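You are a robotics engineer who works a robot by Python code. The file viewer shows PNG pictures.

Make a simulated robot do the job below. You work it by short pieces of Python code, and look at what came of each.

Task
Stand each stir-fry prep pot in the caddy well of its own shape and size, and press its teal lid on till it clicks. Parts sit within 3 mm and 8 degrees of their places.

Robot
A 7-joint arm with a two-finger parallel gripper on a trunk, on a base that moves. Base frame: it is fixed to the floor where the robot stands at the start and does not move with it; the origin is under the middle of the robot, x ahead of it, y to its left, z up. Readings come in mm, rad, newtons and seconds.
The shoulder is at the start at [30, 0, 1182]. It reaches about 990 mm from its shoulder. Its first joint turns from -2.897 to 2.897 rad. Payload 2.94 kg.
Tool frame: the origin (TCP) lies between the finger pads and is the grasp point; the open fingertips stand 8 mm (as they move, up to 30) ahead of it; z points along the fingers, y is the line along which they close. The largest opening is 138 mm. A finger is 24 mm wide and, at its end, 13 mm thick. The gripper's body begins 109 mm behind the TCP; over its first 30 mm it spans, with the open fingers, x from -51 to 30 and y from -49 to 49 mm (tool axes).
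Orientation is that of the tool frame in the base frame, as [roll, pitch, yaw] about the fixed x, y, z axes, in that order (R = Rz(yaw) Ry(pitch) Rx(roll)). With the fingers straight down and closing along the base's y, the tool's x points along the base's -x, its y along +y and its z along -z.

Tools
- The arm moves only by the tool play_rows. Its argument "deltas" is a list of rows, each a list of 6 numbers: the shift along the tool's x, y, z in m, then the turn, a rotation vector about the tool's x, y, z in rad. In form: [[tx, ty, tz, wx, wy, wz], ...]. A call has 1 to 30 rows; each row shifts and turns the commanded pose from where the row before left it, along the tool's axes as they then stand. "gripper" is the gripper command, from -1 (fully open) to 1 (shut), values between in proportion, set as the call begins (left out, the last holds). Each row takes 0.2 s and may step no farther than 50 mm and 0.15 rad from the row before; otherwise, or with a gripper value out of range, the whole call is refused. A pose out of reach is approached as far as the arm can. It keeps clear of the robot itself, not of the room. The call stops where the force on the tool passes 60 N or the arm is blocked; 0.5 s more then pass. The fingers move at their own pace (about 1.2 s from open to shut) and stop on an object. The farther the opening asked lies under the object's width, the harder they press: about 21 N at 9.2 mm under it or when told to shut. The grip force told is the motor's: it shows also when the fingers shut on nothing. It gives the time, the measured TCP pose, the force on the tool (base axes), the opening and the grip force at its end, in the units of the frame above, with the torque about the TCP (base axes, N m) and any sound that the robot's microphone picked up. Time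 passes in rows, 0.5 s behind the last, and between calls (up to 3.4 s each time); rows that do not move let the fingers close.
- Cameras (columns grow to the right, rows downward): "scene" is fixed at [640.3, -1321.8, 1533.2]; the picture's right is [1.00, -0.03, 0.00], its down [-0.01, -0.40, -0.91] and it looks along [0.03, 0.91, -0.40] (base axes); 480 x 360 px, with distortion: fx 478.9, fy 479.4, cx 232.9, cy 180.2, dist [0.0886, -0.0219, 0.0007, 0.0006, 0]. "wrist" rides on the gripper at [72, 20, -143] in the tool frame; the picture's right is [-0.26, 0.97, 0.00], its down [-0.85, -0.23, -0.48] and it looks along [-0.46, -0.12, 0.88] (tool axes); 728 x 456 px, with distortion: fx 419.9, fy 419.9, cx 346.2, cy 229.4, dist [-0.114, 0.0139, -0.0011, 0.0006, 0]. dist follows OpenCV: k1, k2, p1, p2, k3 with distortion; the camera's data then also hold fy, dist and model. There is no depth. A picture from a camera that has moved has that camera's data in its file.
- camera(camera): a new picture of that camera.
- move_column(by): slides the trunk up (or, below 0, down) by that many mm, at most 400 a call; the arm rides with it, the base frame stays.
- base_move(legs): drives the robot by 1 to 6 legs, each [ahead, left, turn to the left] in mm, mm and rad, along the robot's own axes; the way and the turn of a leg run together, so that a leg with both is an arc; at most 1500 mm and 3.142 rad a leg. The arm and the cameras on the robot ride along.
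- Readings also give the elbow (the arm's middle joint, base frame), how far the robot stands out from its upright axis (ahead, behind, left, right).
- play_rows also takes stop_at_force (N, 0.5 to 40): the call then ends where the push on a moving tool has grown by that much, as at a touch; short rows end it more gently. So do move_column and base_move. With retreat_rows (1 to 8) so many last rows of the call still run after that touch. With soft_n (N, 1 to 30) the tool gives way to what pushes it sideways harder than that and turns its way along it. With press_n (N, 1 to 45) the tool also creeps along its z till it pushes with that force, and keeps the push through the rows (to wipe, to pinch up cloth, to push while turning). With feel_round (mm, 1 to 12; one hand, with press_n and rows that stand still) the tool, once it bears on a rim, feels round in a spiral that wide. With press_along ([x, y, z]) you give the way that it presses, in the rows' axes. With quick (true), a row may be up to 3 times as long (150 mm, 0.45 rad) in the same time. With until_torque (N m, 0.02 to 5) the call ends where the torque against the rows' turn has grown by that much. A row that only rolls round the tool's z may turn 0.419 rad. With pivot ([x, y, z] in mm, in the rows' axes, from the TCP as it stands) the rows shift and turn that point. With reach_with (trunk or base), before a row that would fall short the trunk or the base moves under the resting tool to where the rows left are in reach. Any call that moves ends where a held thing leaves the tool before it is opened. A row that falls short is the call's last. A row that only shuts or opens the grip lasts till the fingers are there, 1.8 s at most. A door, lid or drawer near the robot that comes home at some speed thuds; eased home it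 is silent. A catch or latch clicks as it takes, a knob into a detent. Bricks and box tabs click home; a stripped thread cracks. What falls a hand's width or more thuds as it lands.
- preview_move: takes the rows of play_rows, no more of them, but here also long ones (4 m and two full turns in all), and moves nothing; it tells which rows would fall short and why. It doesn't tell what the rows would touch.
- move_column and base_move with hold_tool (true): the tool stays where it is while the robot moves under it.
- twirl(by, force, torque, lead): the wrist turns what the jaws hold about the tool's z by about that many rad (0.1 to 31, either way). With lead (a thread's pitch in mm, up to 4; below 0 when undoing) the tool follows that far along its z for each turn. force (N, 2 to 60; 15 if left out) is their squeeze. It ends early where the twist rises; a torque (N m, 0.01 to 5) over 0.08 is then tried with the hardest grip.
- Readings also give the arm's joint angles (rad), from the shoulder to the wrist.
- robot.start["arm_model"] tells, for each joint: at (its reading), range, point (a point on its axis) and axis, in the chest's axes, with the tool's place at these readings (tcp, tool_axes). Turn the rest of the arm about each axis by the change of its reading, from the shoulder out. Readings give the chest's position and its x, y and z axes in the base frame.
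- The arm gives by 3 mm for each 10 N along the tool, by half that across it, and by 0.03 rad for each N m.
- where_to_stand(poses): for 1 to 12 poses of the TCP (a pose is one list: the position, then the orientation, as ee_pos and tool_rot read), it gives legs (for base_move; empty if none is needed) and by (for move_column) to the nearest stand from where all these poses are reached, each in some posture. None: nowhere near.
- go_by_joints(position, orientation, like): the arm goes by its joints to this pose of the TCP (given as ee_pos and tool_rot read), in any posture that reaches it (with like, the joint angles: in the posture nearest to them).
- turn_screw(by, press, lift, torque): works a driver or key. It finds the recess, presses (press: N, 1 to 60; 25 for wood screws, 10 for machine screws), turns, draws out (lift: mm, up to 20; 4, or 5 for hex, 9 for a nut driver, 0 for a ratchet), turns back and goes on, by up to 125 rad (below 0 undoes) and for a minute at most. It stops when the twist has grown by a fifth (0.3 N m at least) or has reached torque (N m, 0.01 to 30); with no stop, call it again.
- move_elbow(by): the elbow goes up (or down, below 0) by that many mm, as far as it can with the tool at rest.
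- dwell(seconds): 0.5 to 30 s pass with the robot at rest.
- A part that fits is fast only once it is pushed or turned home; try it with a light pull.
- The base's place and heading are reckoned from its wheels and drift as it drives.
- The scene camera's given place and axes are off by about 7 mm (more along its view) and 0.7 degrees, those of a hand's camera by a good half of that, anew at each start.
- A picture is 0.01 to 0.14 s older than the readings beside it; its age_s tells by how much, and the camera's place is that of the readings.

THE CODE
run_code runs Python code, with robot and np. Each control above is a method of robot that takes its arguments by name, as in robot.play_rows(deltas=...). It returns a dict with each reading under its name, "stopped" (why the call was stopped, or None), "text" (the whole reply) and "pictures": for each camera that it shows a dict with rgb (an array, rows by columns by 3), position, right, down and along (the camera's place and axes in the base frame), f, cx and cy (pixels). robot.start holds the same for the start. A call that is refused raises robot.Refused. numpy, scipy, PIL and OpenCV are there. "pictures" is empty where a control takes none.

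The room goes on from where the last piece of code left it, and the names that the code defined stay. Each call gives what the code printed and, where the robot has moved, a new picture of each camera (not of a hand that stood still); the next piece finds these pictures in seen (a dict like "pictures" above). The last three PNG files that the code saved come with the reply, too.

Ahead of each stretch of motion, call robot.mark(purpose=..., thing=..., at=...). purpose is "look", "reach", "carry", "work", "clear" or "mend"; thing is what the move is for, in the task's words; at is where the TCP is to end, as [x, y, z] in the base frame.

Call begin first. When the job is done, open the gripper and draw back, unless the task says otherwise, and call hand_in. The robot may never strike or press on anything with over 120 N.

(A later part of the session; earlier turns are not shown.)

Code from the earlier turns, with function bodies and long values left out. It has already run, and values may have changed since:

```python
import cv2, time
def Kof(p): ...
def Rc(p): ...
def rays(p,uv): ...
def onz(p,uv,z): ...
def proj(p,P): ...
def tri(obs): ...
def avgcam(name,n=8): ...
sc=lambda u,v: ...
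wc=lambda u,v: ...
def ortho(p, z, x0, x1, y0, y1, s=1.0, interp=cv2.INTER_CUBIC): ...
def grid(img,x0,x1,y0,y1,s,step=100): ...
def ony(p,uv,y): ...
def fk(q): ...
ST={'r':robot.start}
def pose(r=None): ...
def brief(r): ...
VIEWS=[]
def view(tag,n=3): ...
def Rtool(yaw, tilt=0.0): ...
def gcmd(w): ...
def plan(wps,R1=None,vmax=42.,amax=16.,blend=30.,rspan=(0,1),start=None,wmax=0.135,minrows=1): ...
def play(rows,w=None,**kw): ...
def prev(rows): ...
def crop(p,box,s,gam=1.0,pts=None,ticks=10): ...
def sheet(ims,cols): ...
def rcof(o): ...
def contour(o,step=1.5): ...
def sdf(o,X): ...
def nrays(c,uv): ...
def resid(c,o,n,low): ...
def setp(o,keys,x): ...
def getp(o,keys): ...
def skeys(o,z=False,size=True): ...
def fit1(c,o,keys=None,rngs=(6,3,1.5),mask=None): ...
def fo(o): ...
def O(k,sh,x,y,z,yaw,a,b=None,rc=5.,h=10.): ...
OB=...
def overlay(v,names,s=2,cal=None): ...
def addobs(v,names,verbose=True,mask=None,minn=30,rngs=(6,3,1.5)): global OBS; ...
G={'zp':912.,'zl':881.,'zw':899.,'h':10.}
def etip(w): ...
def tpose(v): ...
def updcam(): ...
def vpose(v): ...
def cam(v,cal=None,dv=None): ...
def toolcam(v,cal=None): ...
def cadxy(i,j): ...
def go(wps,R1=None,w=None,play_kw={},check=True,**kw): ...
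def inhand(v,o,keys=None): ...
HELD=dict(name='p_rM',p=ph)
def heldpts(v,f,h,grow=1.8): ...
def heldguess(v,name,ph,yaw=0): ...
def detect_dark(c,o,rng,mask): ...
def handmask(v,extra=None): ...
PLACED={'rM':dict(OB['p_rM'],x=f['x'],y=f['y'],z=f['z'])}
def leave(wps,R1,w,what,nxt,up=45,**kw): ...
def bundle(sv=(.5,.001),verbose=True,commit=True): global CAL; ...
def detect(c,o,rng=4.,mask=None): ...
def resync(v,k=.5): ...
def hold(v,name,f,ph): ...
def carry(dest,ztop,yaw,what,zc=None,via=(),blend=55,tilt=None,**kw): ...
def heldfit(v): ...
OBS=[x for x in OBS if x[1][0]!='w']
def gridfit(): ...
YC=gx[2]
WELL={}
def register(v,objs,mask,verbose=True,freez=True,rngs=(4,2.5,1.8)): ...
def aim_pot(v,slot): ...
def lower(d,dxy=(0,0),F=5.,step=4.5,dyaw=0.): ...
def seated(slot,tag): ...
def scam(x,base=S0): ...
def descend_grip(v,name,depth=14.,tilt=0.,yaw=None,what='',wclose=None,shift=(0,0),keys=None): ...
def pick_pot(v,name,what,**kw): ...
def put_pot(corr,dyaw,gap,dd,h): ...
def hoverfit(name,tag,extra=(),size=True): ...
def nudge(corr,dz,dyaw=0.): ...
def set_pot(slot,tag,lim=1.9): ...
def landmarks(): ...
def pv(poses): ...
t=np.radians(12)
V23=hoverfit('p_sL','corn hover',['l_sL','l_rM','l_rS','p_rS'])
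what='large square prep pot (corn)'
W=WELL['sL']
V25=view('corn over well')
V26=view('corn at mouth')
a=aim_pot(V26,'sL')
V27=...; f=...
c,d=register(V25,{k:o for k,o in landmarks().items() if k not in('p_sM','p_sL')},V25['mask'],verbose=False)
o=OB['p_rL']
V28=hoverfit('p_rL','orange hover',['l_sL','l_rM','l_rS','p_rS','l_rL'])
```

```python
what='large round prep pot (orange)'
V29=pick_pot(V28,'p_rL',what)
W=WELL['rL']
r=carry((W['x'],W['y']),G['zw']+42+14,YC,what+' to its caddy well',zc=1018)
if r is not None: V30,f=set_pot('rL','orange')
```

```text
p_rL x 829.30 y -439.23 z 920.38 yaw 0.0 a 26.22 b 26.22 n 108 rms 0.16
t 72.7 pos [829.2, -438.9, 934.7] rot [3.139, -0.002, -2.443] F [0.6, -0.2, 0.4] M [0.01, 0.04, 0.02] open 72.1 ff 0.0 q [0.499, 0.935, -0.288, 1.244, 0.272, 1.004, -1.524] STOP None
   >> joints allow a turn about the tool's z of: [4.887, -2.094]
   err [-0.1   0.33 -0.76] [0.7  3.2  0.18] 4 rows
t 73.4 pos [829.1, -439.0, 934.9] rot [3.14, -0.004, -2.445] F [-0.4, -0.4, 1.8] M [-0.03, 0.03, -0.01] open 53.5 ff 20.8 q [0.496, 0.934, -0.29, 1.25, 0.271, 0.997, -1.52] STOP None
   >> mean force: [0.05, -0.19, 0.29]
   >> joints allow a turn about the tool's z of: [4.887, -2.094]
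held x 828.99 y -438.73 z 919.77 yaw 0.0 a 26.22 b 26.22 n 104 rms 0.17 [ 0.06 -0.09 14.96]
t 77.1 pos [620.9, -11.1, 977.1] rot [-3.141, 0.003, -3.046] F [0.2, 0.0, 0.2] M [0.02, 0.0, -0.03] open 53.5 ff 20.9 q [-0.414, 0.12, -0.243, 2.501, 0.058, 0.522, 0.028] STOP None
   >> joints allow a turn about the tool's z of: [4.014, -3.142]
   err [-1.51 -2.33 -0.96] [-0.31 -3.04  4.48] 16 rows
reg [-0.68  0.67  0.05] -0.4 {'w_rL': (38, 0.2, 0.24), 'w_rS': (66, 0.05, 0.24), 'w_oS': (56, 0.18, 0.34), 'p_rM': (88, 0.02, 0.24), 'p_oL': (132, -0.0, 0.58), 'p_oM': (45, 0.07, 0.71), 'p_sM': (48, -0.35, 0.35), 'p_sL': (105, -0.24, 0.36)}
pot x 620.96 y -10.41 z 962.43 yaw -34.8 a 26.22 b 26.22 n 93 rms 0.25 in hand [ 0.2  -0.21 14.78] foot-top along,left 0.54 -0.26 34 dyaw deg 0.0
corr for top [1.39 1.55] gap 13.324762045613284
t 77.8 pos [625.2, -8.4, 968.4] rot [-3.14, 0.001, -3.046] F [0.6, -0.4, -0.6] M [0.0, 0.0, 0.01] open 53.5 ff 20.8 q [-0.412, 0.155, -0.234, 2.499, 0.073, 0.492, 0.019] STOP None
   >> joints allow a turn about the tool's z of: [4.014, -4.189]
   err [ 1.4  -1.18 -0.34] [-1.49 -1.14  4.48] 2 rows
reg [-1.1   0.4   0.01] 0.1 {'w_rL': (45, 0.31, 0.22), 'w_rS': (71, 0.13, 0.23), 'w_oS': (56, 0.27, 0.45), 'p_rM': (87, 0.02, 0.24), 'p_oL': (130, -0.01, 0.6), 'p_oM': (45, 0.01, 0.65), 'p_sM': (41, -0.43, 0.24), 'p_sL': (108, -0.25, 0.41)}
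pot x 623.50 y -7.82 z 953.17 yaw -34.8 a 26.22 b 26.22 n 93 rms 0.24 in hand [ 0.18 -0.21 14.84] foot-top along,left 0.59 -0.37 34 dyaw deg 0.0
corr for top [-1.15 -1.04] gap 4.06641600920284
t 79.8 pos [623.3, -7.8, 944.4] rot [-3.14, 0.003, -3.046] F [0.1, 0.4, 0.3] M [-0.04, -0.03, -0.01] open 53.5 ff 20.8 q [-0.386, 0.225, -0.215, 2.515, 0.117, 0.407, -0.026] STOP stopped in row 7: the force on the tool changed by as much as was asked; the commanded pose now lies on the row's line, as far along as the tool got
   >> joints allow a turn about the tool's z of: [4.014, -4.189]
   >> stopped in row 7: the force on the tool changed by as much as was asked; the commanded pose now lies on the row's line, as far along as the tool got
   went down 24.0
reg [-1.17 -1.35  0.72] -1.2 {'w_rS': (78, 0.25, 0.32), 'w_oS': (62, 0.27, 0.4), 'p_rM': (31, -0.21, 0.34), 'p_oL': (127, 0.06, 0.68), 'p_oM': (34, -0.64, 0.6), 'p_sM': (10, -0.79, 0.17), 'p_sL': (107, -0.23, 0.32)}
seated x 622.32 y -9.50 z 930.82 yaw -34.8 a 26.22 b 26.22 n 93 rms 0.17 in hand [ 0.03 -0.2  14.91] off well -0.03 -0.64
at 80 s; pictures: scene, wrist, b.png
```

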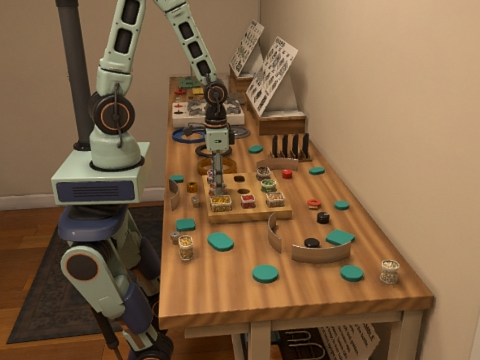

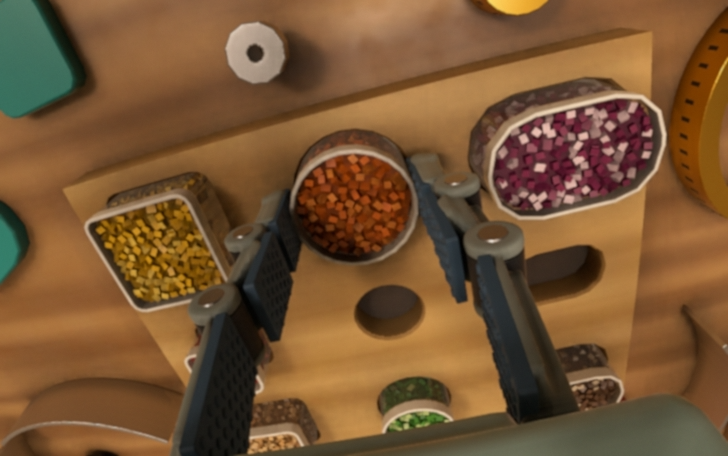

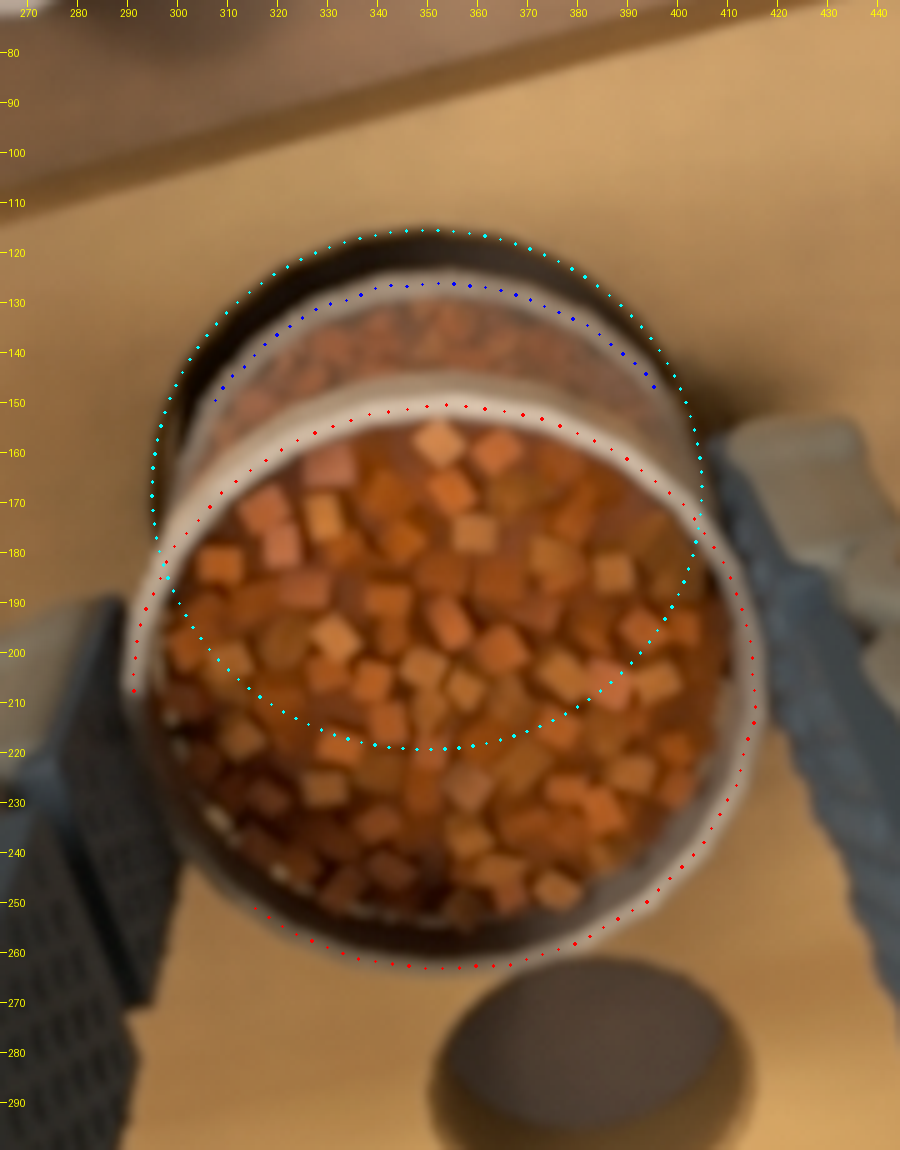

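```python
PLACED['rL']=f;resync(V30)
o=OB['p_rS'];t=np.radians(20);hd=np.radians(-29)
q=np.array([o['x']-5*np.cos(hd),o['y']-5*np.sin(hd)])
r=leave([(*q,992),(*q,972)],Rtool(hd,t),64,'large round prep pot (orange)','small round prep pot (white)',blend=40,rspan=(.07,.85))
if r is not None: V31=hoverfit('p_rS','white hover',['l_sL','l_rM'])
```

```text
opened 63.6 [623.2, -7.8, 944.4] [0.0, 0.2, 0.5] []
t 84.2 pos [996.9, -424.0, 972.6] rot [-3.138, 0.349, 2.631] F [0.4, 0.6, 0.2] M [0.0, -0.01, 0.01] open 63.6 ff 0.0 q [0.351, 1.028, -0.333, 1.0, 0.377, 0.812, -0.185] STOP None
   >> joints allow a turn about the tool's z of: [3.491, -3.316]
   err [-0.92 -0.66  0.6 ] [-2.92  1.7  -5.68] 17 rows
p_rS x 1004.20 y -426.94 z 920.38 yaw 0.0 a 17.45 b 17.45 n 72 rms 0.18
at 84 s; pictures: scene, wrist, a.png
```

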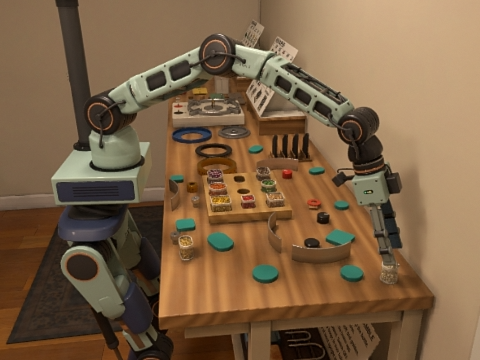

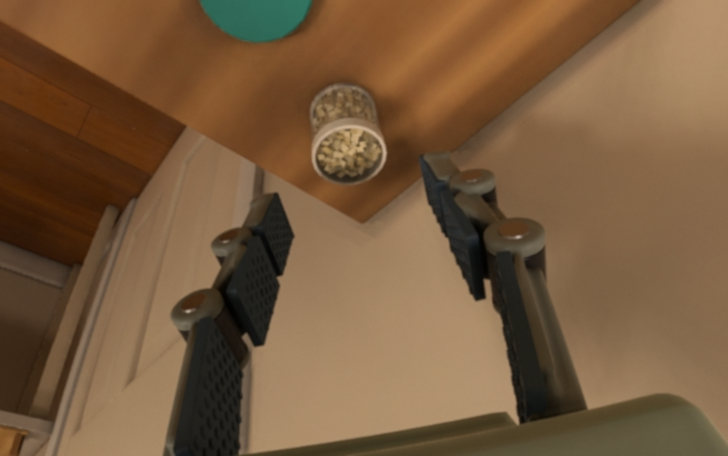

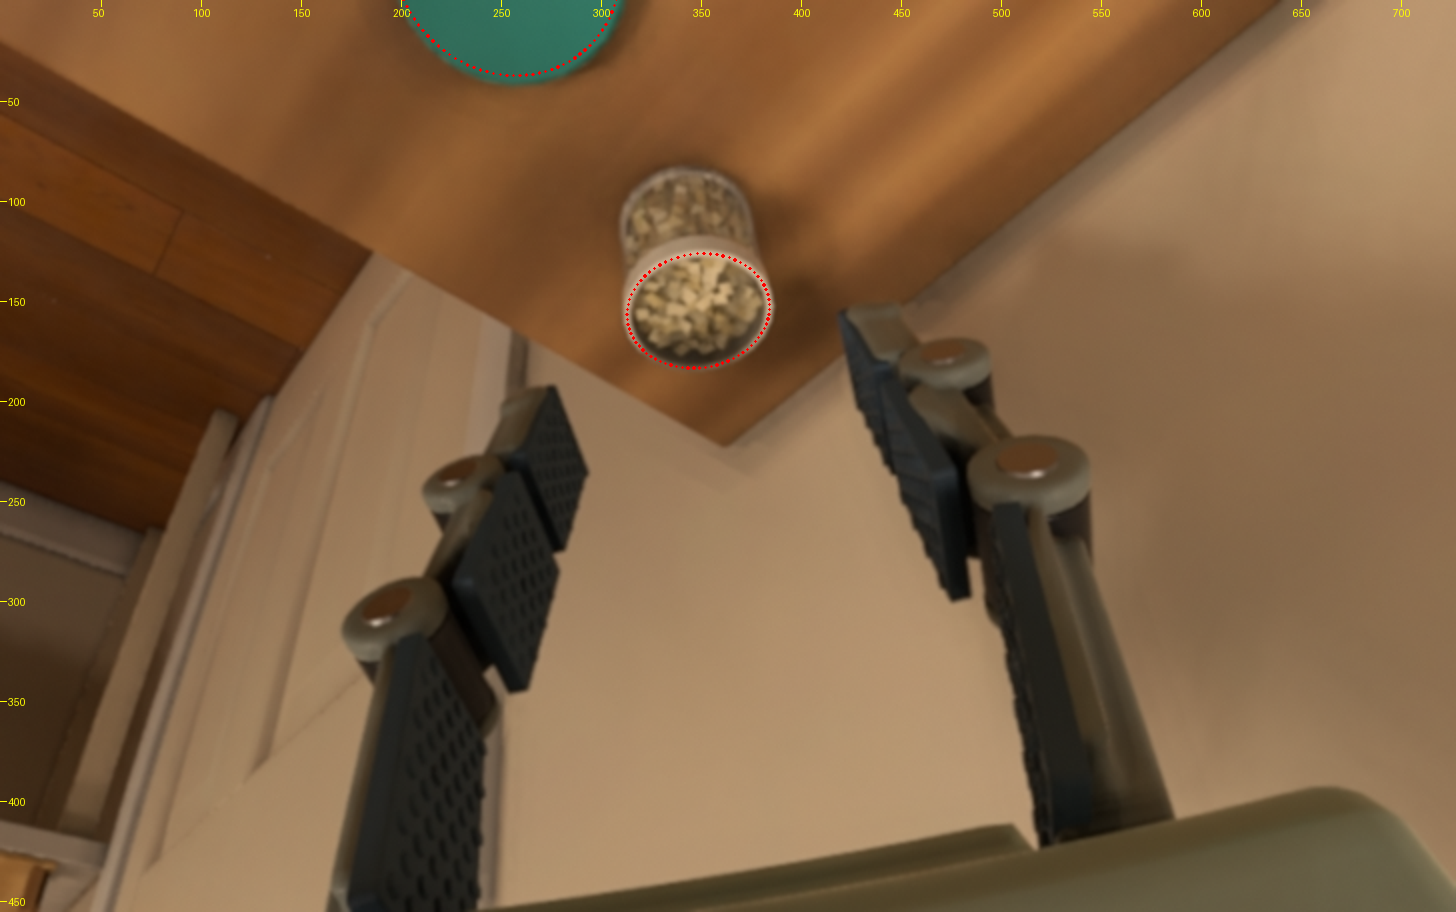

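```python
what='small round prep pot (white)'
V32=pick_pot(V31,'p_rS',what,tilt=t,depth=17.5)
W=WELL['rS']
r=carry((W['x'],W['y']),G['zw']+42+14,np.radians(-52),what+' to its caddy well',zc=1018)
if r is not None: V33,f=set_pot('rS','white')
```

```text
p_rS x 1004.20 y -426.94 z 920.38 yaw 0.0 a 17.45 b 17.45 n 72 rms 0.18
t 85.5 pos [999.2, -424.9, 934.6] rot [-3.141, 0.352, 2.634] F [-0.1, -0.7, -0.1] M [-0.01, -0.03, -0.02] open 63.6 ff 0.0 q [0.358, 1.084, -0.316, 1.002, 0.386, 0.75, -0.192] STOP None
   >> joints allow a turn about the tool's z of: [3.491, -3.316]
   err [-0.42 -0.52 -0.52] [-1.92 -2.29  2.39] 4 rows
t 86.3 pos [999.2, -424.9, 934.6] rot [-3.139, 0.352, 2.634] F [0.2, -0.9, 0.1] M [0.01, -0.02, -0.03] open 36.3 ff 20.4 q [0.358, 1.084, -0.316, 1.004, 0.386, 0.75, -0.192] STOP None
   >> mean force: [-0.4, 0.06, 0.04]
   >> joints allow a turn about the tool's z of: [3.491, -3.316]
held x 1002.31 y -427.40 z 921.04 yaw 0.0 a 17.45 b 17.45 n 46 rms 0.48 [ 1.17 -0.41 14.69]
t 90.2 pos [695.0, 0.6, 977.3] rot [3.14, 0.349, 2.233] F [0.0, -0.1, -1.2] M [-0.02, -0.01, -0.03] open 36.3 ff 21.0 q [-1.344, 0.436, -1.021, 2.382, 0.086, 0.419, 1.215] STOP None
   >> joints allow a turn about the tool's z of: [2.793, -5.061]
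   err [-3.09 -1.   -0.01] [ 0.97 -1.14 -0.48] 17 rows
reg [-0.34  1.47  0.22] 2.3 {'w_rS': (24, 0.57, 0.35), 'p_rM': (59, 0.01, 0.21), 'p_oM': (69, -0.03, 0.46), 'p_sS': (25, -0.19, 0.21), 'p_sM': (61, 0.25, 0.51), 'p_sL': (132, -0.12, 0.51), 'p_rL': (108, -0.1, 0.34)}
pot x 700.05 y -4.52 z 959.77 yaw -22.8 a 17.45 b 17.45 n 56 rms 0.26 in hand [-1.02 -0.61 19.15] foot-top along,left 1.68 -0.9 16 dyaw deg 0.0
corr for top [0.13 2.77] gap 10.66153713510505
t 90.9 pos [696.9, 3.3, 969.8] rot [3.138, 0.349, 2.233] F [0.1, -0.2, -0.4] M [-0.03, -0.01, -0.02] open 36.3 ff 21.1 q [-1.325, 0.454, -0.991, 2.382, 0.103, 0.401, 1.213] STOP None
   >> joints allow a turn about the tool's z of: [2.793, -5.061]
   err [-1.32 -1.07 -0.84] [ 2.13 -2.62  0.21] 2 rows
reg [-0.9   2.23 -0.07] 2.4 {'w_rS': (18, 0.64, 0.4), 'w_oS': (19, -0.21, 0.6), 'p_rM': (53, 0.02, 0.15), 'p_oM': (76, -0.01, 0.55), 'p_sS': (25, -0.17, 0.2), 'p_sM': (65, 0.17, 0.5), 'p_sL': (132, -0.16, 0.57), 'p_rL': (108, -0.09, 0.37)}
pot x 700.31 y -1.29 z 953.26 yaw -22.8 a 17.45 b 17.45 n 55 rms 0.29 in hand [-1.1  -0.62 19.33] foot-top along,left 1.64 -0.94 16 dyaw deg 0.0
corr for top [-0.13 -0.46] gap 4.148718705026795
t 92.4 pos [697.0, 2.7, 959.7] rot [3.14, 0.356, 2.235] F [-0.1, -1.9, 1.2] M [-0.1, 0.02, 0.0] open 36.3 ff 21.6 q [-1.288, 0.483, -0.951, 2.384, 0.126, 0.37, 1.204] STOP stopped in row 5: the force on the tool changed by as much as was asked; the commanded pose now lies on the row's line, as far along as the tool got
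   >> joints allow a turn about the tool's z of: [2.793, -5.236]
   >> stopped in row 5: the force on the tool changed by as much as was asked; the commanded pose now lies on the row's line, as far along as the tool got
   went down 10.1
reg [-0.76  1.3   0.73] 1.2 {'w_oS': (23, -0.19, 0.65), 'p_rM': (54, 0.0, 0.17), 'p_oL': (15, 0.18, 0.66), 'p_oM': (78, -0.01, 0.57), 'p_sS': (29, -0.22, 0.23), 'p_sM': (64, 0.2, 0.57), 'p_sL': (124, -0.19, 0.56), 'p_rL': (108, -0.09, 0.41)}
seated x 700.77 y -2.58 z 943.17 yaw -22.8 a 17.45 b 17.45 n 56 rms 0.25 in hand [-0.73 -0.55 18.53] off well 0.59 -0.83
at 92 s; pictures: scene, wrist, b.png
```

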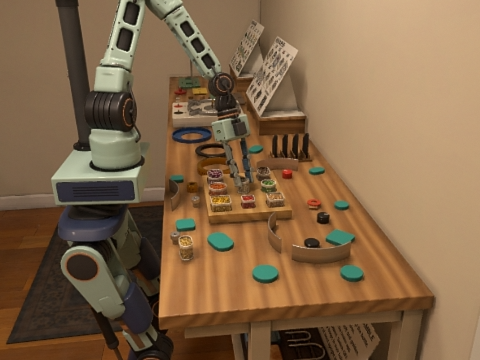

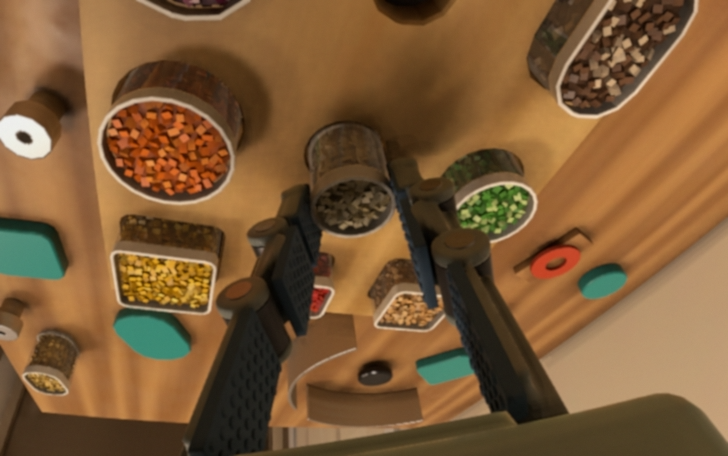

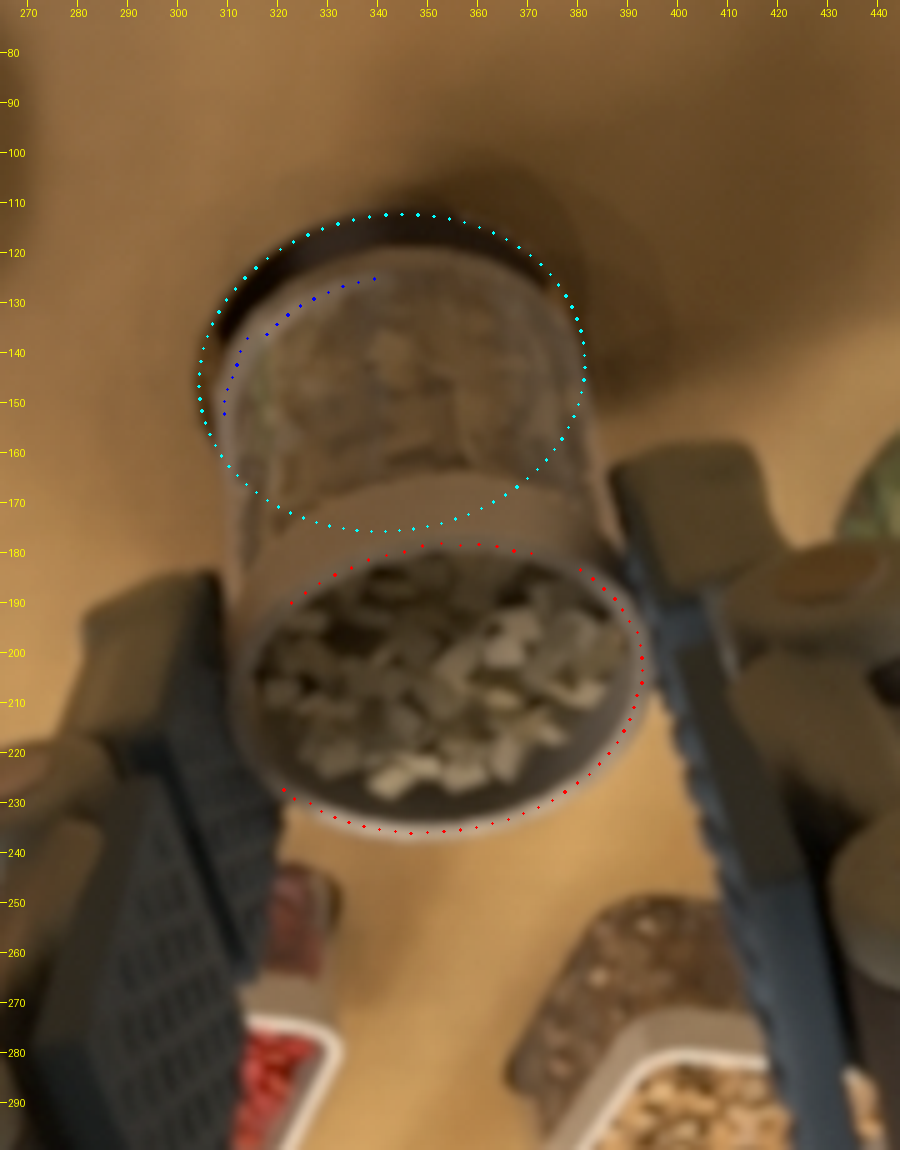

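```python
for v in VIEWS[-4:]:
    c=cam(v);g=heldguess(v,'p_rS',np.array([0.2,-.3,15.2]))
    v2=dict(c,rgb=np.clip(v['rgb']*1.5,0,255))
    f,uv=fit1(v2,g,keys=['x','y'],rngs=(3,1.5));f2,_=fit1(v2,g,keys=['x','y','z'],rngs=(3,1.5))
    print(v['tag'],fo(f),c['tR'].T@(np.array([f['x'],f['y'],f['z']])-c['tp']),'| free z',c['tR'].T@(np.array([f2['x'],f2['y'],f2['z']])-c['tp']))
ims=[]
for v in (VIEWS[-4],VIEWS[-2],VIEWS[-1]):
    c=cam(v);g=heldguess(v,'p_rS',np.array([0.2,-.3,15.2]));P,N=contour(g,3);Po=P+N*.75
    ims.append(crop(v,(295,100,405,250),6,.55,pts=[(proj(c,np.c_[P,np.full(len(P),g['z'])]),'red'),(proj(c,np.c_[Po,np.full(len(P),g['z']-42)]),'blue')]))
sheet(ims,3).save('a.png')
```

```text
p_rS held x 1002.46 y -427.44 z 920.89 yaw 0.0 a 17.45 b 17.45 n 52 rms 0.51 [ 1.07 -0.37 14.88] | free z [ 1.04 -0.38 14.93]
white over well x 698.31 y -3.03 z 962.84 yaw 0.0 a 17.45 b 17.45 n 67 rms 1.20 [ 1.25 -0.41 14.82] | free z [-0.97 -0.61 19.03]
white at mouth x 699.01 y -0.52 z 956.77 yaw 0.0 a 17.45 b 17.45 n 64 rms 1.27 [ 1.21 -0.48 14.83] | free z [-0.99 -0.61 19.11]
white seated x 699.80 y -1.46 z 945.21 yaw 0.0 a 17.45 b 17.45 n 67 rms 1.15 [ 1.12 -0.42 14.86] | free z [-0.64 -0.56 18.35]
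at 92 s; pictures: a.png
```

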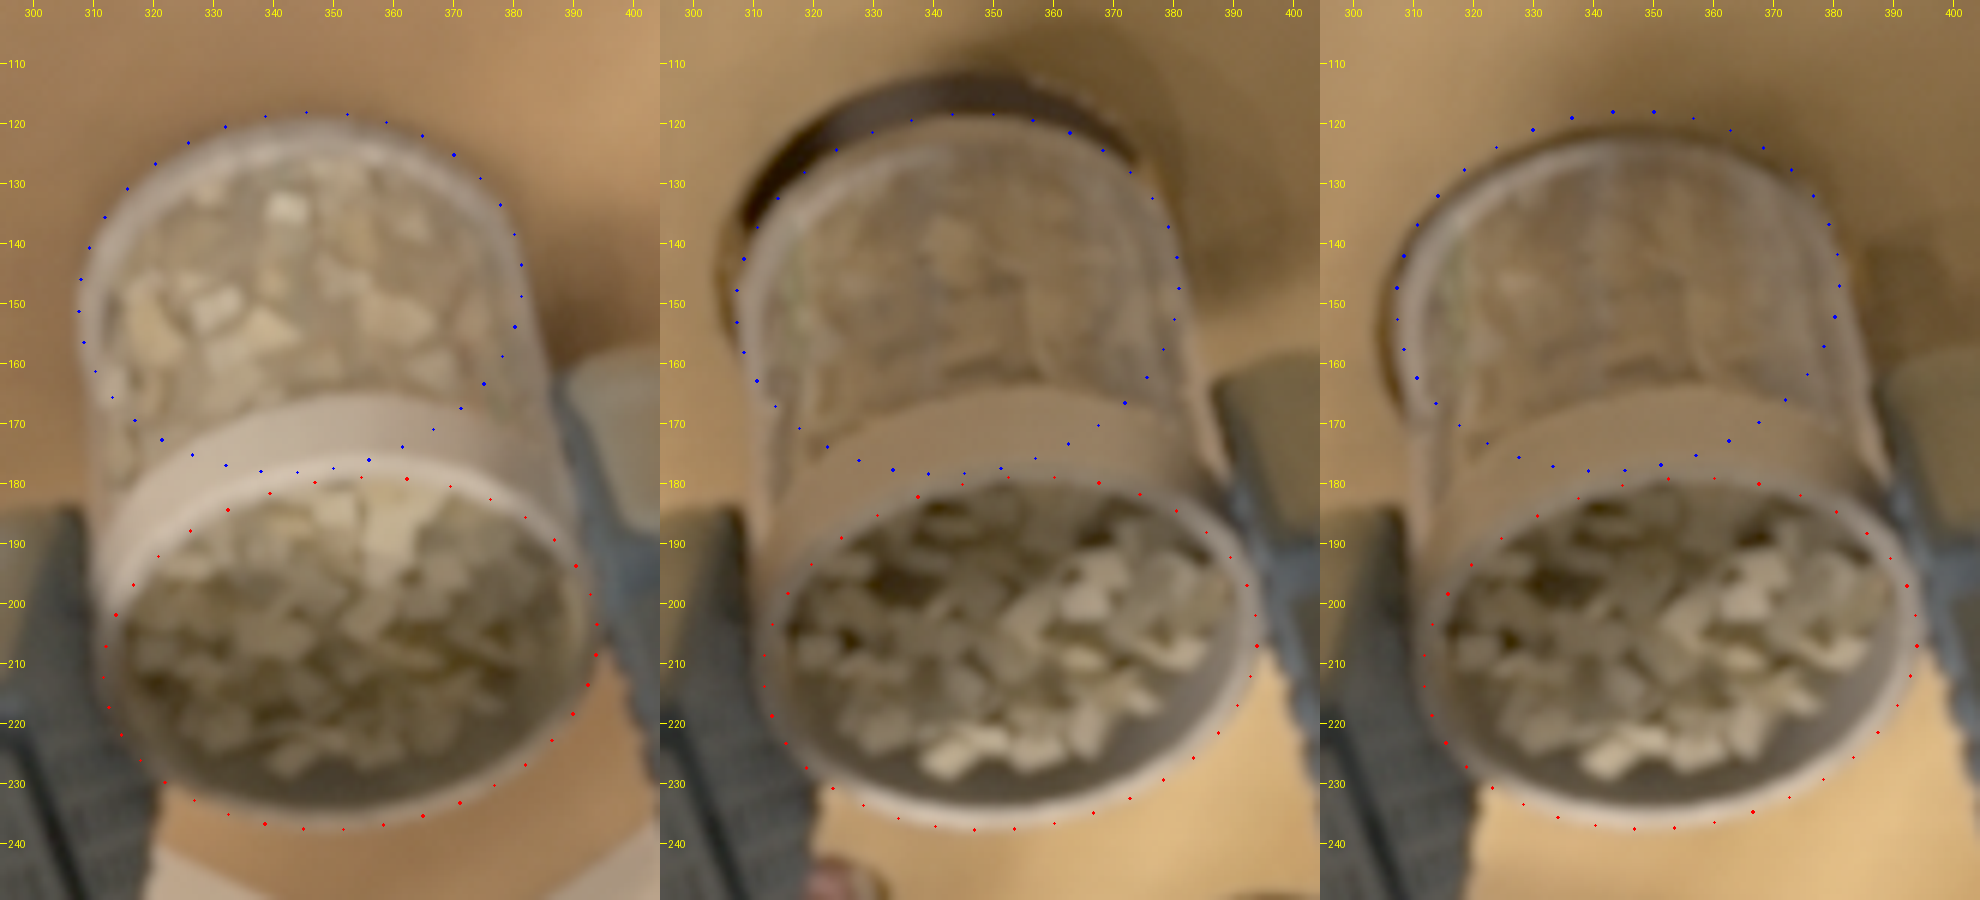

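```python
HELD['p']=np.array([1.15,-.4,14.85])
def heldfit(v):
    # the height in the hand is known from the grip; only x, y and yaw are fitted
    o=heldguess(v,HELD['name'],HELD['p'],ST['yaw']+HELD['dyaw'])
    return inhand(v,o,keys=skeys(o,size=False))
def aim_pot(v,slot):
    f,ph,uv=heldfit(v);v['mask']=M=handmask(v,heldpts(v,f,42,1.0))
    c,d=register(v,landmarks(),M)
    f,uv=fit1(c,dict(f,x=f['x']+d[0],y=f['y']+d[1],z=f['z']+d[2]),keys=skeys(f,size=False),rngs=(2.5,1.5))
    ft,uv2=fit1(c,dict(f,k='foot',z=f['z']-41),keys=['x','y'],rngs=(2.5,1.5))
    W=WELL[slot];per={'r':1e9,'s':np.pi/2,'o':np.pi}[slot[0]]
    dyaw=0 if slot[0]=='r' else (W['yaw']-f['yaw']+per/2)%per-per/2
    h=-c['tR'][:,0];h=h[:2]/np.linalg.norm(h[:2]);l=np.array([-h[1],h[0]]);dd=np.array([ft['x']-f['x'],ft['y']-f['y']])
    print('pot',fo(f),'in hand',ph,'foot-top along,left',round(dd@h,2),round(dd@l,2),ft['n'],'dyaw deg',round(np.degrees(dyaw),2))
    corr=np.array([W['x']-f['x'],W['y']-f['y']]);print('corr for top',corr,'gap',f['z']-42-G['zw'])
    P,_=contour(W);pts=[(proj(c,np.c_[P,np.full(len(P),W['z'])]),'cyan'),(uv,'red'),(uv2,'blue')]
    crop(v,(265,70,445,300),4,.8,pts=pts).save('b.png')
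    return corr,dyaw,f['z']-42-G['zw'],dd,h
def seated(slot,tag):
    v=view(tag);f,ph,uv=heldfit(v);v['mask']=M=handmask(v,heldpts(v,f,25,1.5))
    L=landmarks();L.pop('w_'+slot,None)
    c,d=register(v,L,M)
    f,uv=fit1(c,dict(f,x=f['x']+d[0],y=f['y']+d[1],z=f['z']+d[2]),keys=skeys(f,size=False),rngs=(2.5,1.5))
    print('seated',fo(f),'in hand',ph,'off well',round(f['x']-WELL[slot]['x'],2),round(f['y']-WELL[slot]['y'],2))
    return v,f
r=lower(19,(1.1,-1.4),F=6,step=3)
V34,f=seated('rS','white seated')
```

```text
t 94.4 pos [699.0, 1.5, 945.0] rot [3.14, 0.353, 2.235] F [-0.1, -1.1, 0.8] M [-0.03, 0.01, -0.03] open 36.3 ff 21.0 q [-1.232, 0.513, -0.89, 2.389, 0.157, 0.326, 1.187] STOP stopped in row 7: the force on the tool changed by as much as was asked; the commanded pose now lies on the row's line, as far along as the tool got
   >> joints allow a turn about the tool's z of: [2.793, -5.236]
   >> stopped in row 7: the force on the tool changed by as much as was asked; the commanded pose now lies on the row's line, as far along as the tool got
   went down 14.7
reg [-1.64  1.79  0.17] 2.6 {'w_oS': (31, 0.02, 0.81), 'p_rM': (51, 0.04, 0.2), 'p_oM': (78, -0.1, 0.5), 'p_sS': (33, -0.14, 0.27), 'p_sM': (66, 0.26, 0.58), 'p_sL': (108, -0.3, 0.67), 'p_rL': (108, -0.09, 0.37)}
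seated x 699.29 y -0.59 z 931.48 yaw -22.8 a 17.45 b 17.45 n 55 rms 0.56 in hand [ 1.11 -0.5  14.86] off well -0.89 1.16
at 94 s; pictures: scene, wrist
```

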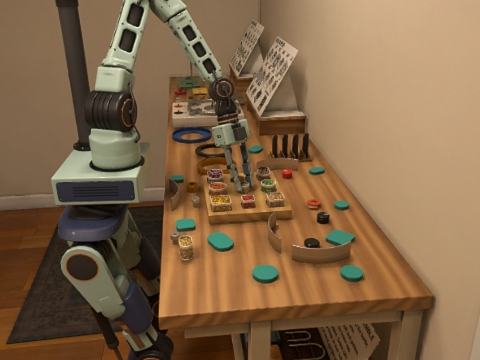

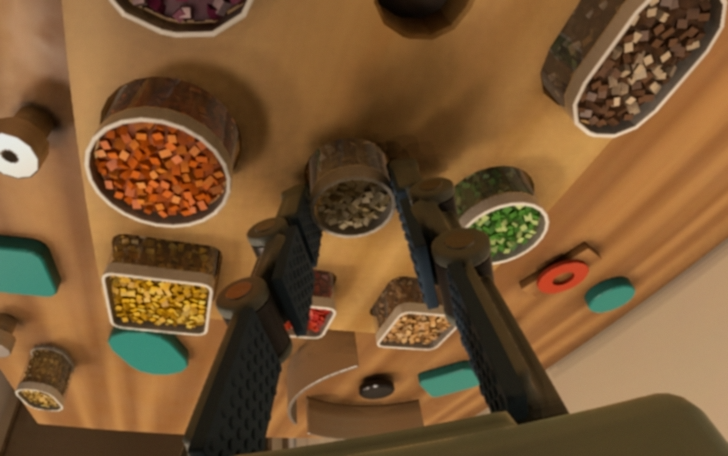

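```python
PLACED['rS']=dict(f,z=930.8);resync(V34)
o=OB['p_oS'];hd=o['yaw']-np.pi
r=leave([(o['x'],o['y'],995),(o['x'],o['y'],972)],Rtool(hd),54,'small round prep pot (white)','small oval prep pot (yellow)',up=50,blend=35,rspan=(.1,.9))
if r is not None: V35=hoverfit('p_oS','yellow hover',['l_sM','l_oL','l_rL'])
```

```text
opened 53.4 [699.0, 1.5, 944.9] [0.8, -0.7, -0.5] []
t 98.1 pos [543.8, -304.8, 971.6] rot [-3.14, 0.0, 1.797] F [-0.4, -0.7, -0.3] M [-0.03, 0.0, -0.02] open 53.4 ff 0.0 q [-0.003, 0.347, -0.981, 2.398, 0.517, 0.611, -0.04] STOP None
   >> joints allow a turn about the tool's z of: [3.665, -3.491]
   err [ 0.58  0.36 -0.4 ] [-0.35  1.55  5.09] 12 rows
p_oS x 543.35 y -307.03 z 920.38 yaw 102.4 a 24.61 b 15.21 n 79 rms 0.28
at 98 s; pictures: scene, wrist, a.png
```

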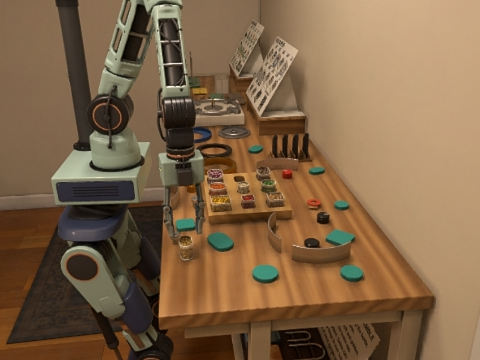

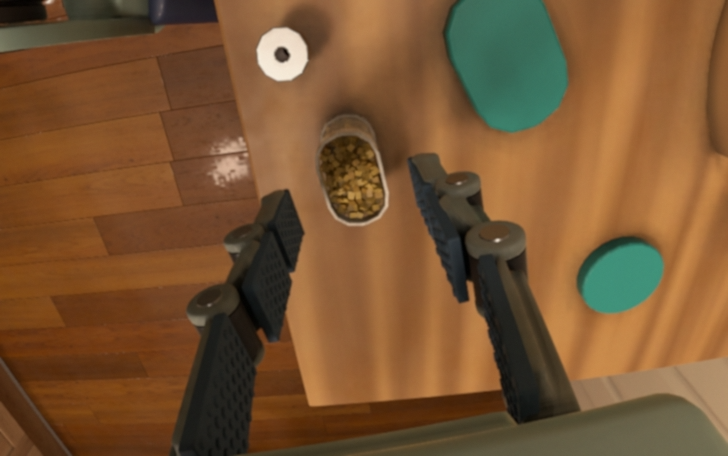

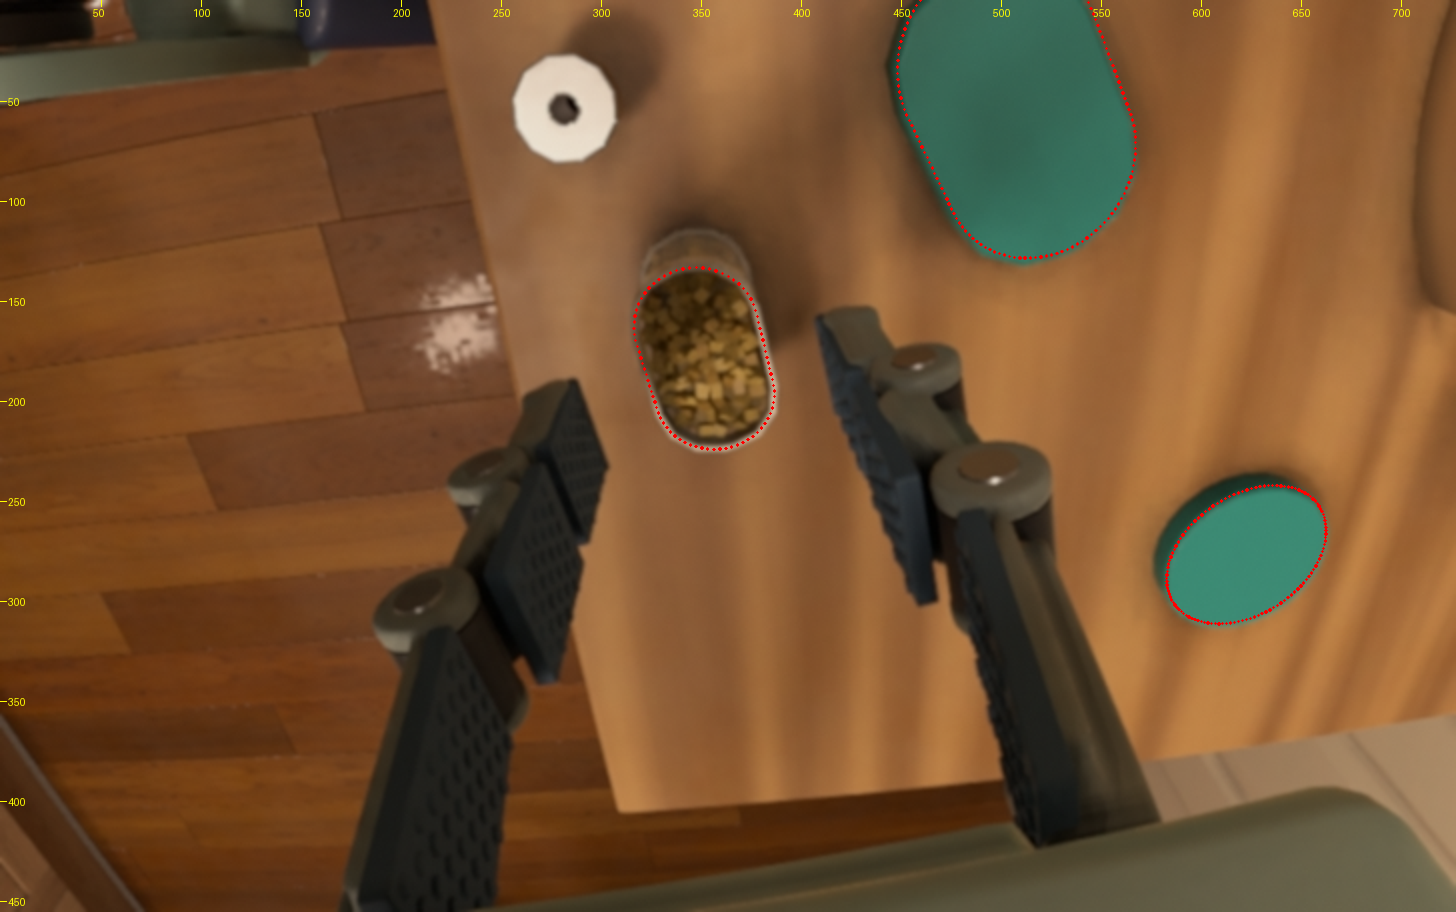

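```python
def pick_pot(v,name,what,**kw):
    o=descend_grip(v,name,what=what,**kw)
    v2=view(name+' held');f,ph,uv=inhand(v2,o,keys=skeys(o,size=False));print('held',fo(f),ph,'free z',inhand(v2,o)[1])
    assert abs(ST['r']['opening']-2*o['b']-1.3)<2 and ST['r']['finger_force']>12 and f['rms']<.9
    hold(v2,name,f,ph);return v2
what='small oval prep pot (yellow)'
V36=pick_pot(V35,'p_oS',what)
W=WELL['oS']
r=carry((W['x'],W['y']),G['zw']+42+14,W['yaw']-HELD['dyaw'],what+' to its caddy well',zc=1018)
if r is not None: V37,f=set_pot('oS','yellow')
```

```text
p_oS x 543.34 y -307.02 z 920.38 yaw 102.4 a 24.61 b 15.21 n 80 rms 0.27
t 99.3 pos [542.3, -306.4, 934.3] rot [-3.139, -0.001, 1.786] F [0.2, -0.4, -0.7] M [0.02, 0.03, 0.02] open 53.4 ff 0.2 q [0.143, 0.44, -0.826, 2.412, 0.675, 0.522, -0.175] STOP None
   >> joints allow a turn about the tool's z of: [3.665, -4.538]
   err [-1.04  0.62 -2.08] [ 0.42  2.75 -1.99] 4 rows
t 100.0 pos [541.3, -305.8, 936.7] rot [-3.139, -0.001, 1.786] F [-0.6, 0.1, -0.6] M [0.02, 0.01, -0.01] open 31.7 ff 20.7 q [0.14, 0.438, -0.831, 2.412, 0.672, 0.525, -0.169] STOP None
   >> mean force: [0.08, 0.23, -0.04]
   >> joints allow a turn about the tool's z of: [3.665, -4.538]
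held x 541.71 y -306.71 z 920.38 yaw 102.1 a 24.61 b 15.21 n 64 rms 0.35 [ 0.41 -0.26 15.73] free z [ 0.21 -0.28 16.15]
t 103.4 pos [692.5, 92.8, 978.6] rot [3.141, 0.0, 1.671] F [-0.6, -0.2, -1.1] M [0.01, -0.03, 0.0] open 31.7 ff 20.3 q [-1.051, 0.407, -0.731, 2.19, 0.431, 0.686, 1.489] STOP None
   >> joints allow a turn about the tool's z of: [2.094, -5.934]
   err [ 0.57  1.38 -0.23] [ 0.06 -0.59  3.25] 15 rows
reg [0.17 1.4  0.62] 0.9 {'w_oS': (29, 0.2, 0.51), 'p_rM': (44, -0.1, 0.12), 'p_oL': (103, -0.01, 0.52), 'p_oM': (110, -0.01, 0.47), 'p_sS': (44, 0.16, 0.36), 'p_sM': (20, -0.67, 0.37), 'p_sL': (33, 0.75, 0.26), 'p_rS': (72, -0.34, 0.71)}
pot x 692.36 y 92.49 z 963.28 yaw 95.7 a 24.61 b 15.21 n 70 rms 0.36 in hand [ 0.38 -0.3  15.73] foot-top along,left 0.48 0.59 20 dyaw deg -0.47
corr for top [-0.73 -0.68] gap 14.17562798621293
t 105.9 pos [690.3, 91.6, 945.5] rot [-3.14, -0.002, 1.661] F [-0.2, 1.1, 1.1] M [0.04, 0.01, 0.0] open 31.7 ff 21.2 q [-0.988, 0.475, -0.658, 2.213, 0.515, 0.606, 1.426] STOP stopped in row 9: the force on the tool changed by as much as was asked; the commanded pose now lies on the row's line, as far along as the tool got
   >> joints allow a turn about the tool's z of: [2.094, -5.934]
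   >> stopped in row 9: the force on the tool changed by as much as was asked; the commanded pose now lies on the row's line, as far along as the tool got
   went down 33.1
reg [-0.26  1.77  0.53] 0.2 {'p_rM': (51, -0.31, 0.24), 'p_oL': (100, 0.02, 0.56), 'p_oM': (110, -0.1, 0.58), 'p_rL': (12, -0.79, 0.27), 'p_rS': (72, -0.41, 0.72)}
seated x 690.47 y 92.08 z 930.71 yaw 95.1 a 24.61 b 15.21 n 70 rms 0.43 in hand [ 0.38 -0.31 15.73] off well -1.16 0.28
at 106 s; pictures: scene, wrist, b.png
```

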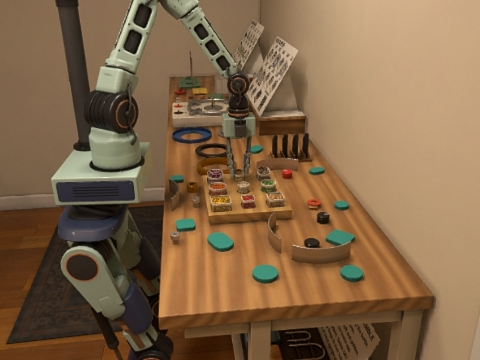

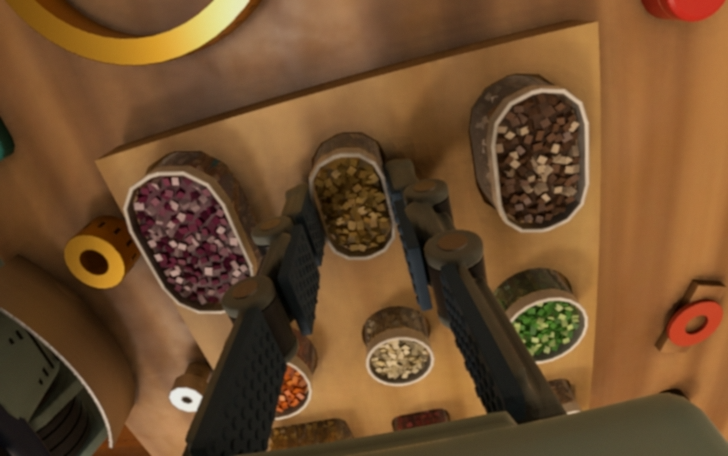

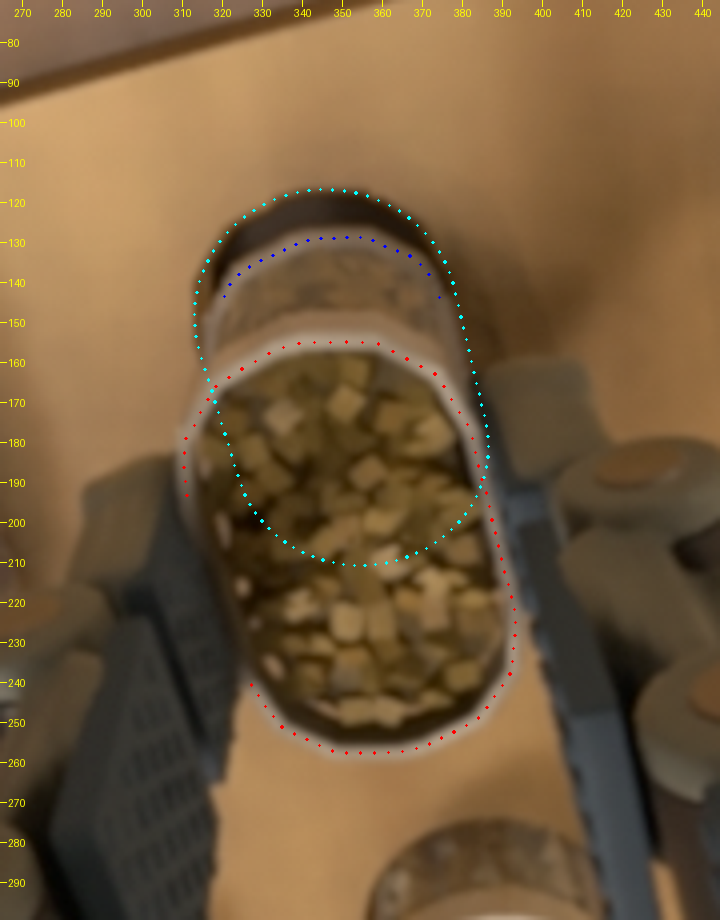

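```python
PLACED['oS']=f
tags={v['tag']:v for v in VIEWS};print(list(tags))
G['zq']=930.8
order=['rM','oL','oM','sS','sM','sL','rL','rS']
since={'rM':'purple hover','oL':'brown hover','oM':'red hover','sS':'tan hover','sM':'corn hover','sL':'orange hover','rL':'white hover','rS':'yellow hover'}
idx={v['tag']:i for i,v in enumerate(VIEWS)}
for k in order: OB['q_'+k]=dict(PLACED[k],zk='zq',z=930.8)
OBS=[x for x in OBS if x[0]['tag'] not in('start','purple held','green at mouth') and not(x[0]['tag']=='green held')]
use=['brown over well','red over well','tan over well','corn over well','corn seated','orange over well','orange seated','white over well','yellow over well','yellow seated']
for tg in use:
    v=tags[tg];names=['q_'+k for k in order if idx[since[k]]<=idx[tg]]+[k for k in OB if k[0]=='l' and k!='l_oM']
    names+=['w_'+k for k in ('rS','oS','rL') if idx[tg]<idx[{'rS':'white over well','oS':'yellow over well','rL':'orange over well'}[k]]]
    for k in names:
        o,uv=fit1(cam(v),OB[k],keys=['x','y'],mask=v['mask'],rngs=(4,2))
        if o['n']>45 and o['rms']<.75 and np.hypot(o['x']-OB[k]['x'],o['y']-OB[k]['y'])<4:
            uv,low=detect(cam(v),o,1.8,v['mask']);st=max(1,len(uv)//40);OBS.append((v,k,nrays(v,uv[::st]),low[::st]))
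for tg,names in [('tan hover',['p_sM','p_sL','p_rL','l_sL','l_rS','l_rL']),('corn hover',['p_sL','l_sL','l_rS']),('orange hover',['p_rL','p_rS','l_rM','l_rL','l_sL']),('white hover',['p_rS','l_rM']),('yellow hover',['p_oS','l_oL','l_rL'])]:
    v=tags[tg];M=handmask(v)
    for k in names:
        o,uv=fit1(cam(v),OB[k],keys=['x','y'],mask=M,rngs=(4,2))
        if o['n']>35 and o['rms']<.75:
            uv,low=detect(cam(v),o,1.8,M);st=max(1,len(uv)//40);OBS.append((v,k,nrays(v,uv[::st]),low[::st]))
print(len(OBS));t0=time.time()
for k in OB:
    if k[0]=='l' and OB[k]['sh']=='s': OB[k]['rc']=7.
bundle(sv=(.6,.0012),verbose=2);print(time.time()-t0)
for k in OB:
    if k[0] in 'lq': print(k,fo(OB[k]),sum(x[1]==k for x in OBS))
```

```text
['stand1', 'green hover', 'green held', 'green over well', 'green at mouth', 'green seated', 'purple hover', 'purple held', 'purple over well', 'purple seated', 'brown hover', 'p_oM held', 'brown over well', 'brown seated', 'red hover', 'p_sS held', 'red over well', 'red at mouth', 'red seated', 'tan hover', 'p_sM held', 'tan over well', 'tan seated', 'corn hover', 'p_sL held', 'corn over well', 'corn at mouth', 'corn seated', 'orange hover', 'p_rL held', 'orange over well', 'orange at mouth', 'orange seated', 'white hover', 'p_rS held', 'white over well', 'white at mouth', 'white seated', 'yellow hover', 'p_oS held', 'yellow over well', 'yellow seated']
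116
cost 652.7 CAL [ 1.37 -1.47 -4.  ] [1.4  1.87 1.98] {'zp': 921.94, 'zl': 890.27, 'zw': 908.37, 'h': 10.08, 'zq': 932.16}
   stand1 [-0.43 -0.06 -0.61] [-0.08  0.36  0.02]
   green hover [ 0.21 -0.49  0.1 ] [ 0.99 -0.8  -0.36]
   green over well [-0.43 -0.34  1.31] [ 0.17 -1.2   0.57]
   purple hover [-0.05  0.01  0.52] [-0.24 -0.44 -0.66]
   green seated [-0.04  0.72 -0.62] [-0.1  -0.19 -0.5 ]
   purple over well [ 0.7  -0.7  -0.29] [-0.73  0.06 -0.69]
   brown over well [0.23 0.04 0.75] [ 0.46 -0.96  0.54]
   red over well [0.17 0.42 0.64] [-0.59  0.57  0.19]
   tan over well [-0.78 -0.28  0.28] [-0.38 -0.66  0.51]
   corn over well [ 1.11 -0.24 -1.04] [0.01 0.46 0.21]
   corn seated [ 0.53 -0.57 -0.55] [0.71 1.06 0.22]
   orange over well [ 0.13  0.45 -0.52] [0.39 0.79 0.06]
   orange seated [-0.29 -1.45  0.1 ] [-0.1   0.6  -0.66]
   white over well [ 0.46  0.22 -0.14] [ 0.18 -0.06  0.36]
   yellow over well [0.26 0.16 0.12] [0.08 0.12 0.29]
   yellow seated [-0.16  0.55  0.22] [0.01 0.09 0.66]
   tan hover [ 0.05  0.03 -0.16] [0.01 0.52 0.09]
   corn hover [-0.4   0.73  0.52] [-0.57  0.59  1.02]
   orange hover [ 0.03 -0.    0.08] [ 0.28 -0.1  -0.37]
   white hover [-0.66  0.13 -0.44] [ 0.1   0.04 -0.23]
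   yellow hover [-0.46  0.75 -0.28] [ 0.31  0.57 -0.96]
56.482746601104736
l_oL x 626.93 y -253.08 z 890.27 yaw 119.1 a 40.28 b 26.14 n 146 rms 0.22 6
l_rL x 728.63 y -397.83 z 890.27 yaw 0.0 a 29.12 b 29.12 n 120 rms 0.29 5
l_rM x 925.87 y -405.30 z 890.27 yaw 0.0 a 24.34 b 24.34 n 95 rms 0.15 3
l_rS x 984.47 y -67.12 z 890.27 yaw 0.0 a 20.33 b 20.33 n 83 rms 0.19 7
l_sL x 936.45 y -252.23 z 890.27 yaw 48.8 a 29.22 b 29.22 n 137 rms 0.19 6
l_sM x 532.29 y -160.24 z 890.27 yaw 9.0 a 24.79 b 24.79 n 53 rms 0.22 3
l_oS x 962.79 y 195.21 z 890.27 yaw 25.7 a 27.67 b 18.08 n 0 rms 0.00 7
l_sS x 484.03 y 155.96 z 890.27 yaw 5.7 a 19.10 b 19.10 n 63 rms 0.21 1
l_oM x 775.00 y 433.00 z 888.77 yaw 60.0 a 34.00 b 22.00 n 0 rms 9.00 0
q_rM x 776.72 y 5.24 z 932.16 yaw 0.0 a 21.69 b 21.69 n 90 rms 0.07 7
q_oL x 614.84 y 84.88 z 932.16 yaw 95.2 a 37.22 b 23.08 n 121 rms 0.56 7
q_oM x 769.99 y 97.99 z 932.16 yaw 95.0 a 30.84 b 19.12 n 98 rms 0.48 4
q_sS x 708.36 y -95.72 z 932.16 yaw 5.3 a 17.27 b 17.27 n 67 rms 0.24 3
q_sM x 786.28 y -89.24 z 932.16 yaw 5.2 a 21.80 b 21.80 n 108 rms 0.19 4
q_sL x 630.47 y -102.22 z 932.16 yaw 5.8 a 26.24 b 26.24 n 132 rms 0.16 3
q_rL x 622.32 y -9.60 z 932.16 yaw -34.8 a 26.10 b 26.10 n 93 rms 0.17 1
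q_rS x 699.76 y -1.12 z 932.16 yaw -22.8 a 17.22 b 17.22 n 55 rms 0.56 1
at 106 s; pictures: none, as the robot has not moved
```

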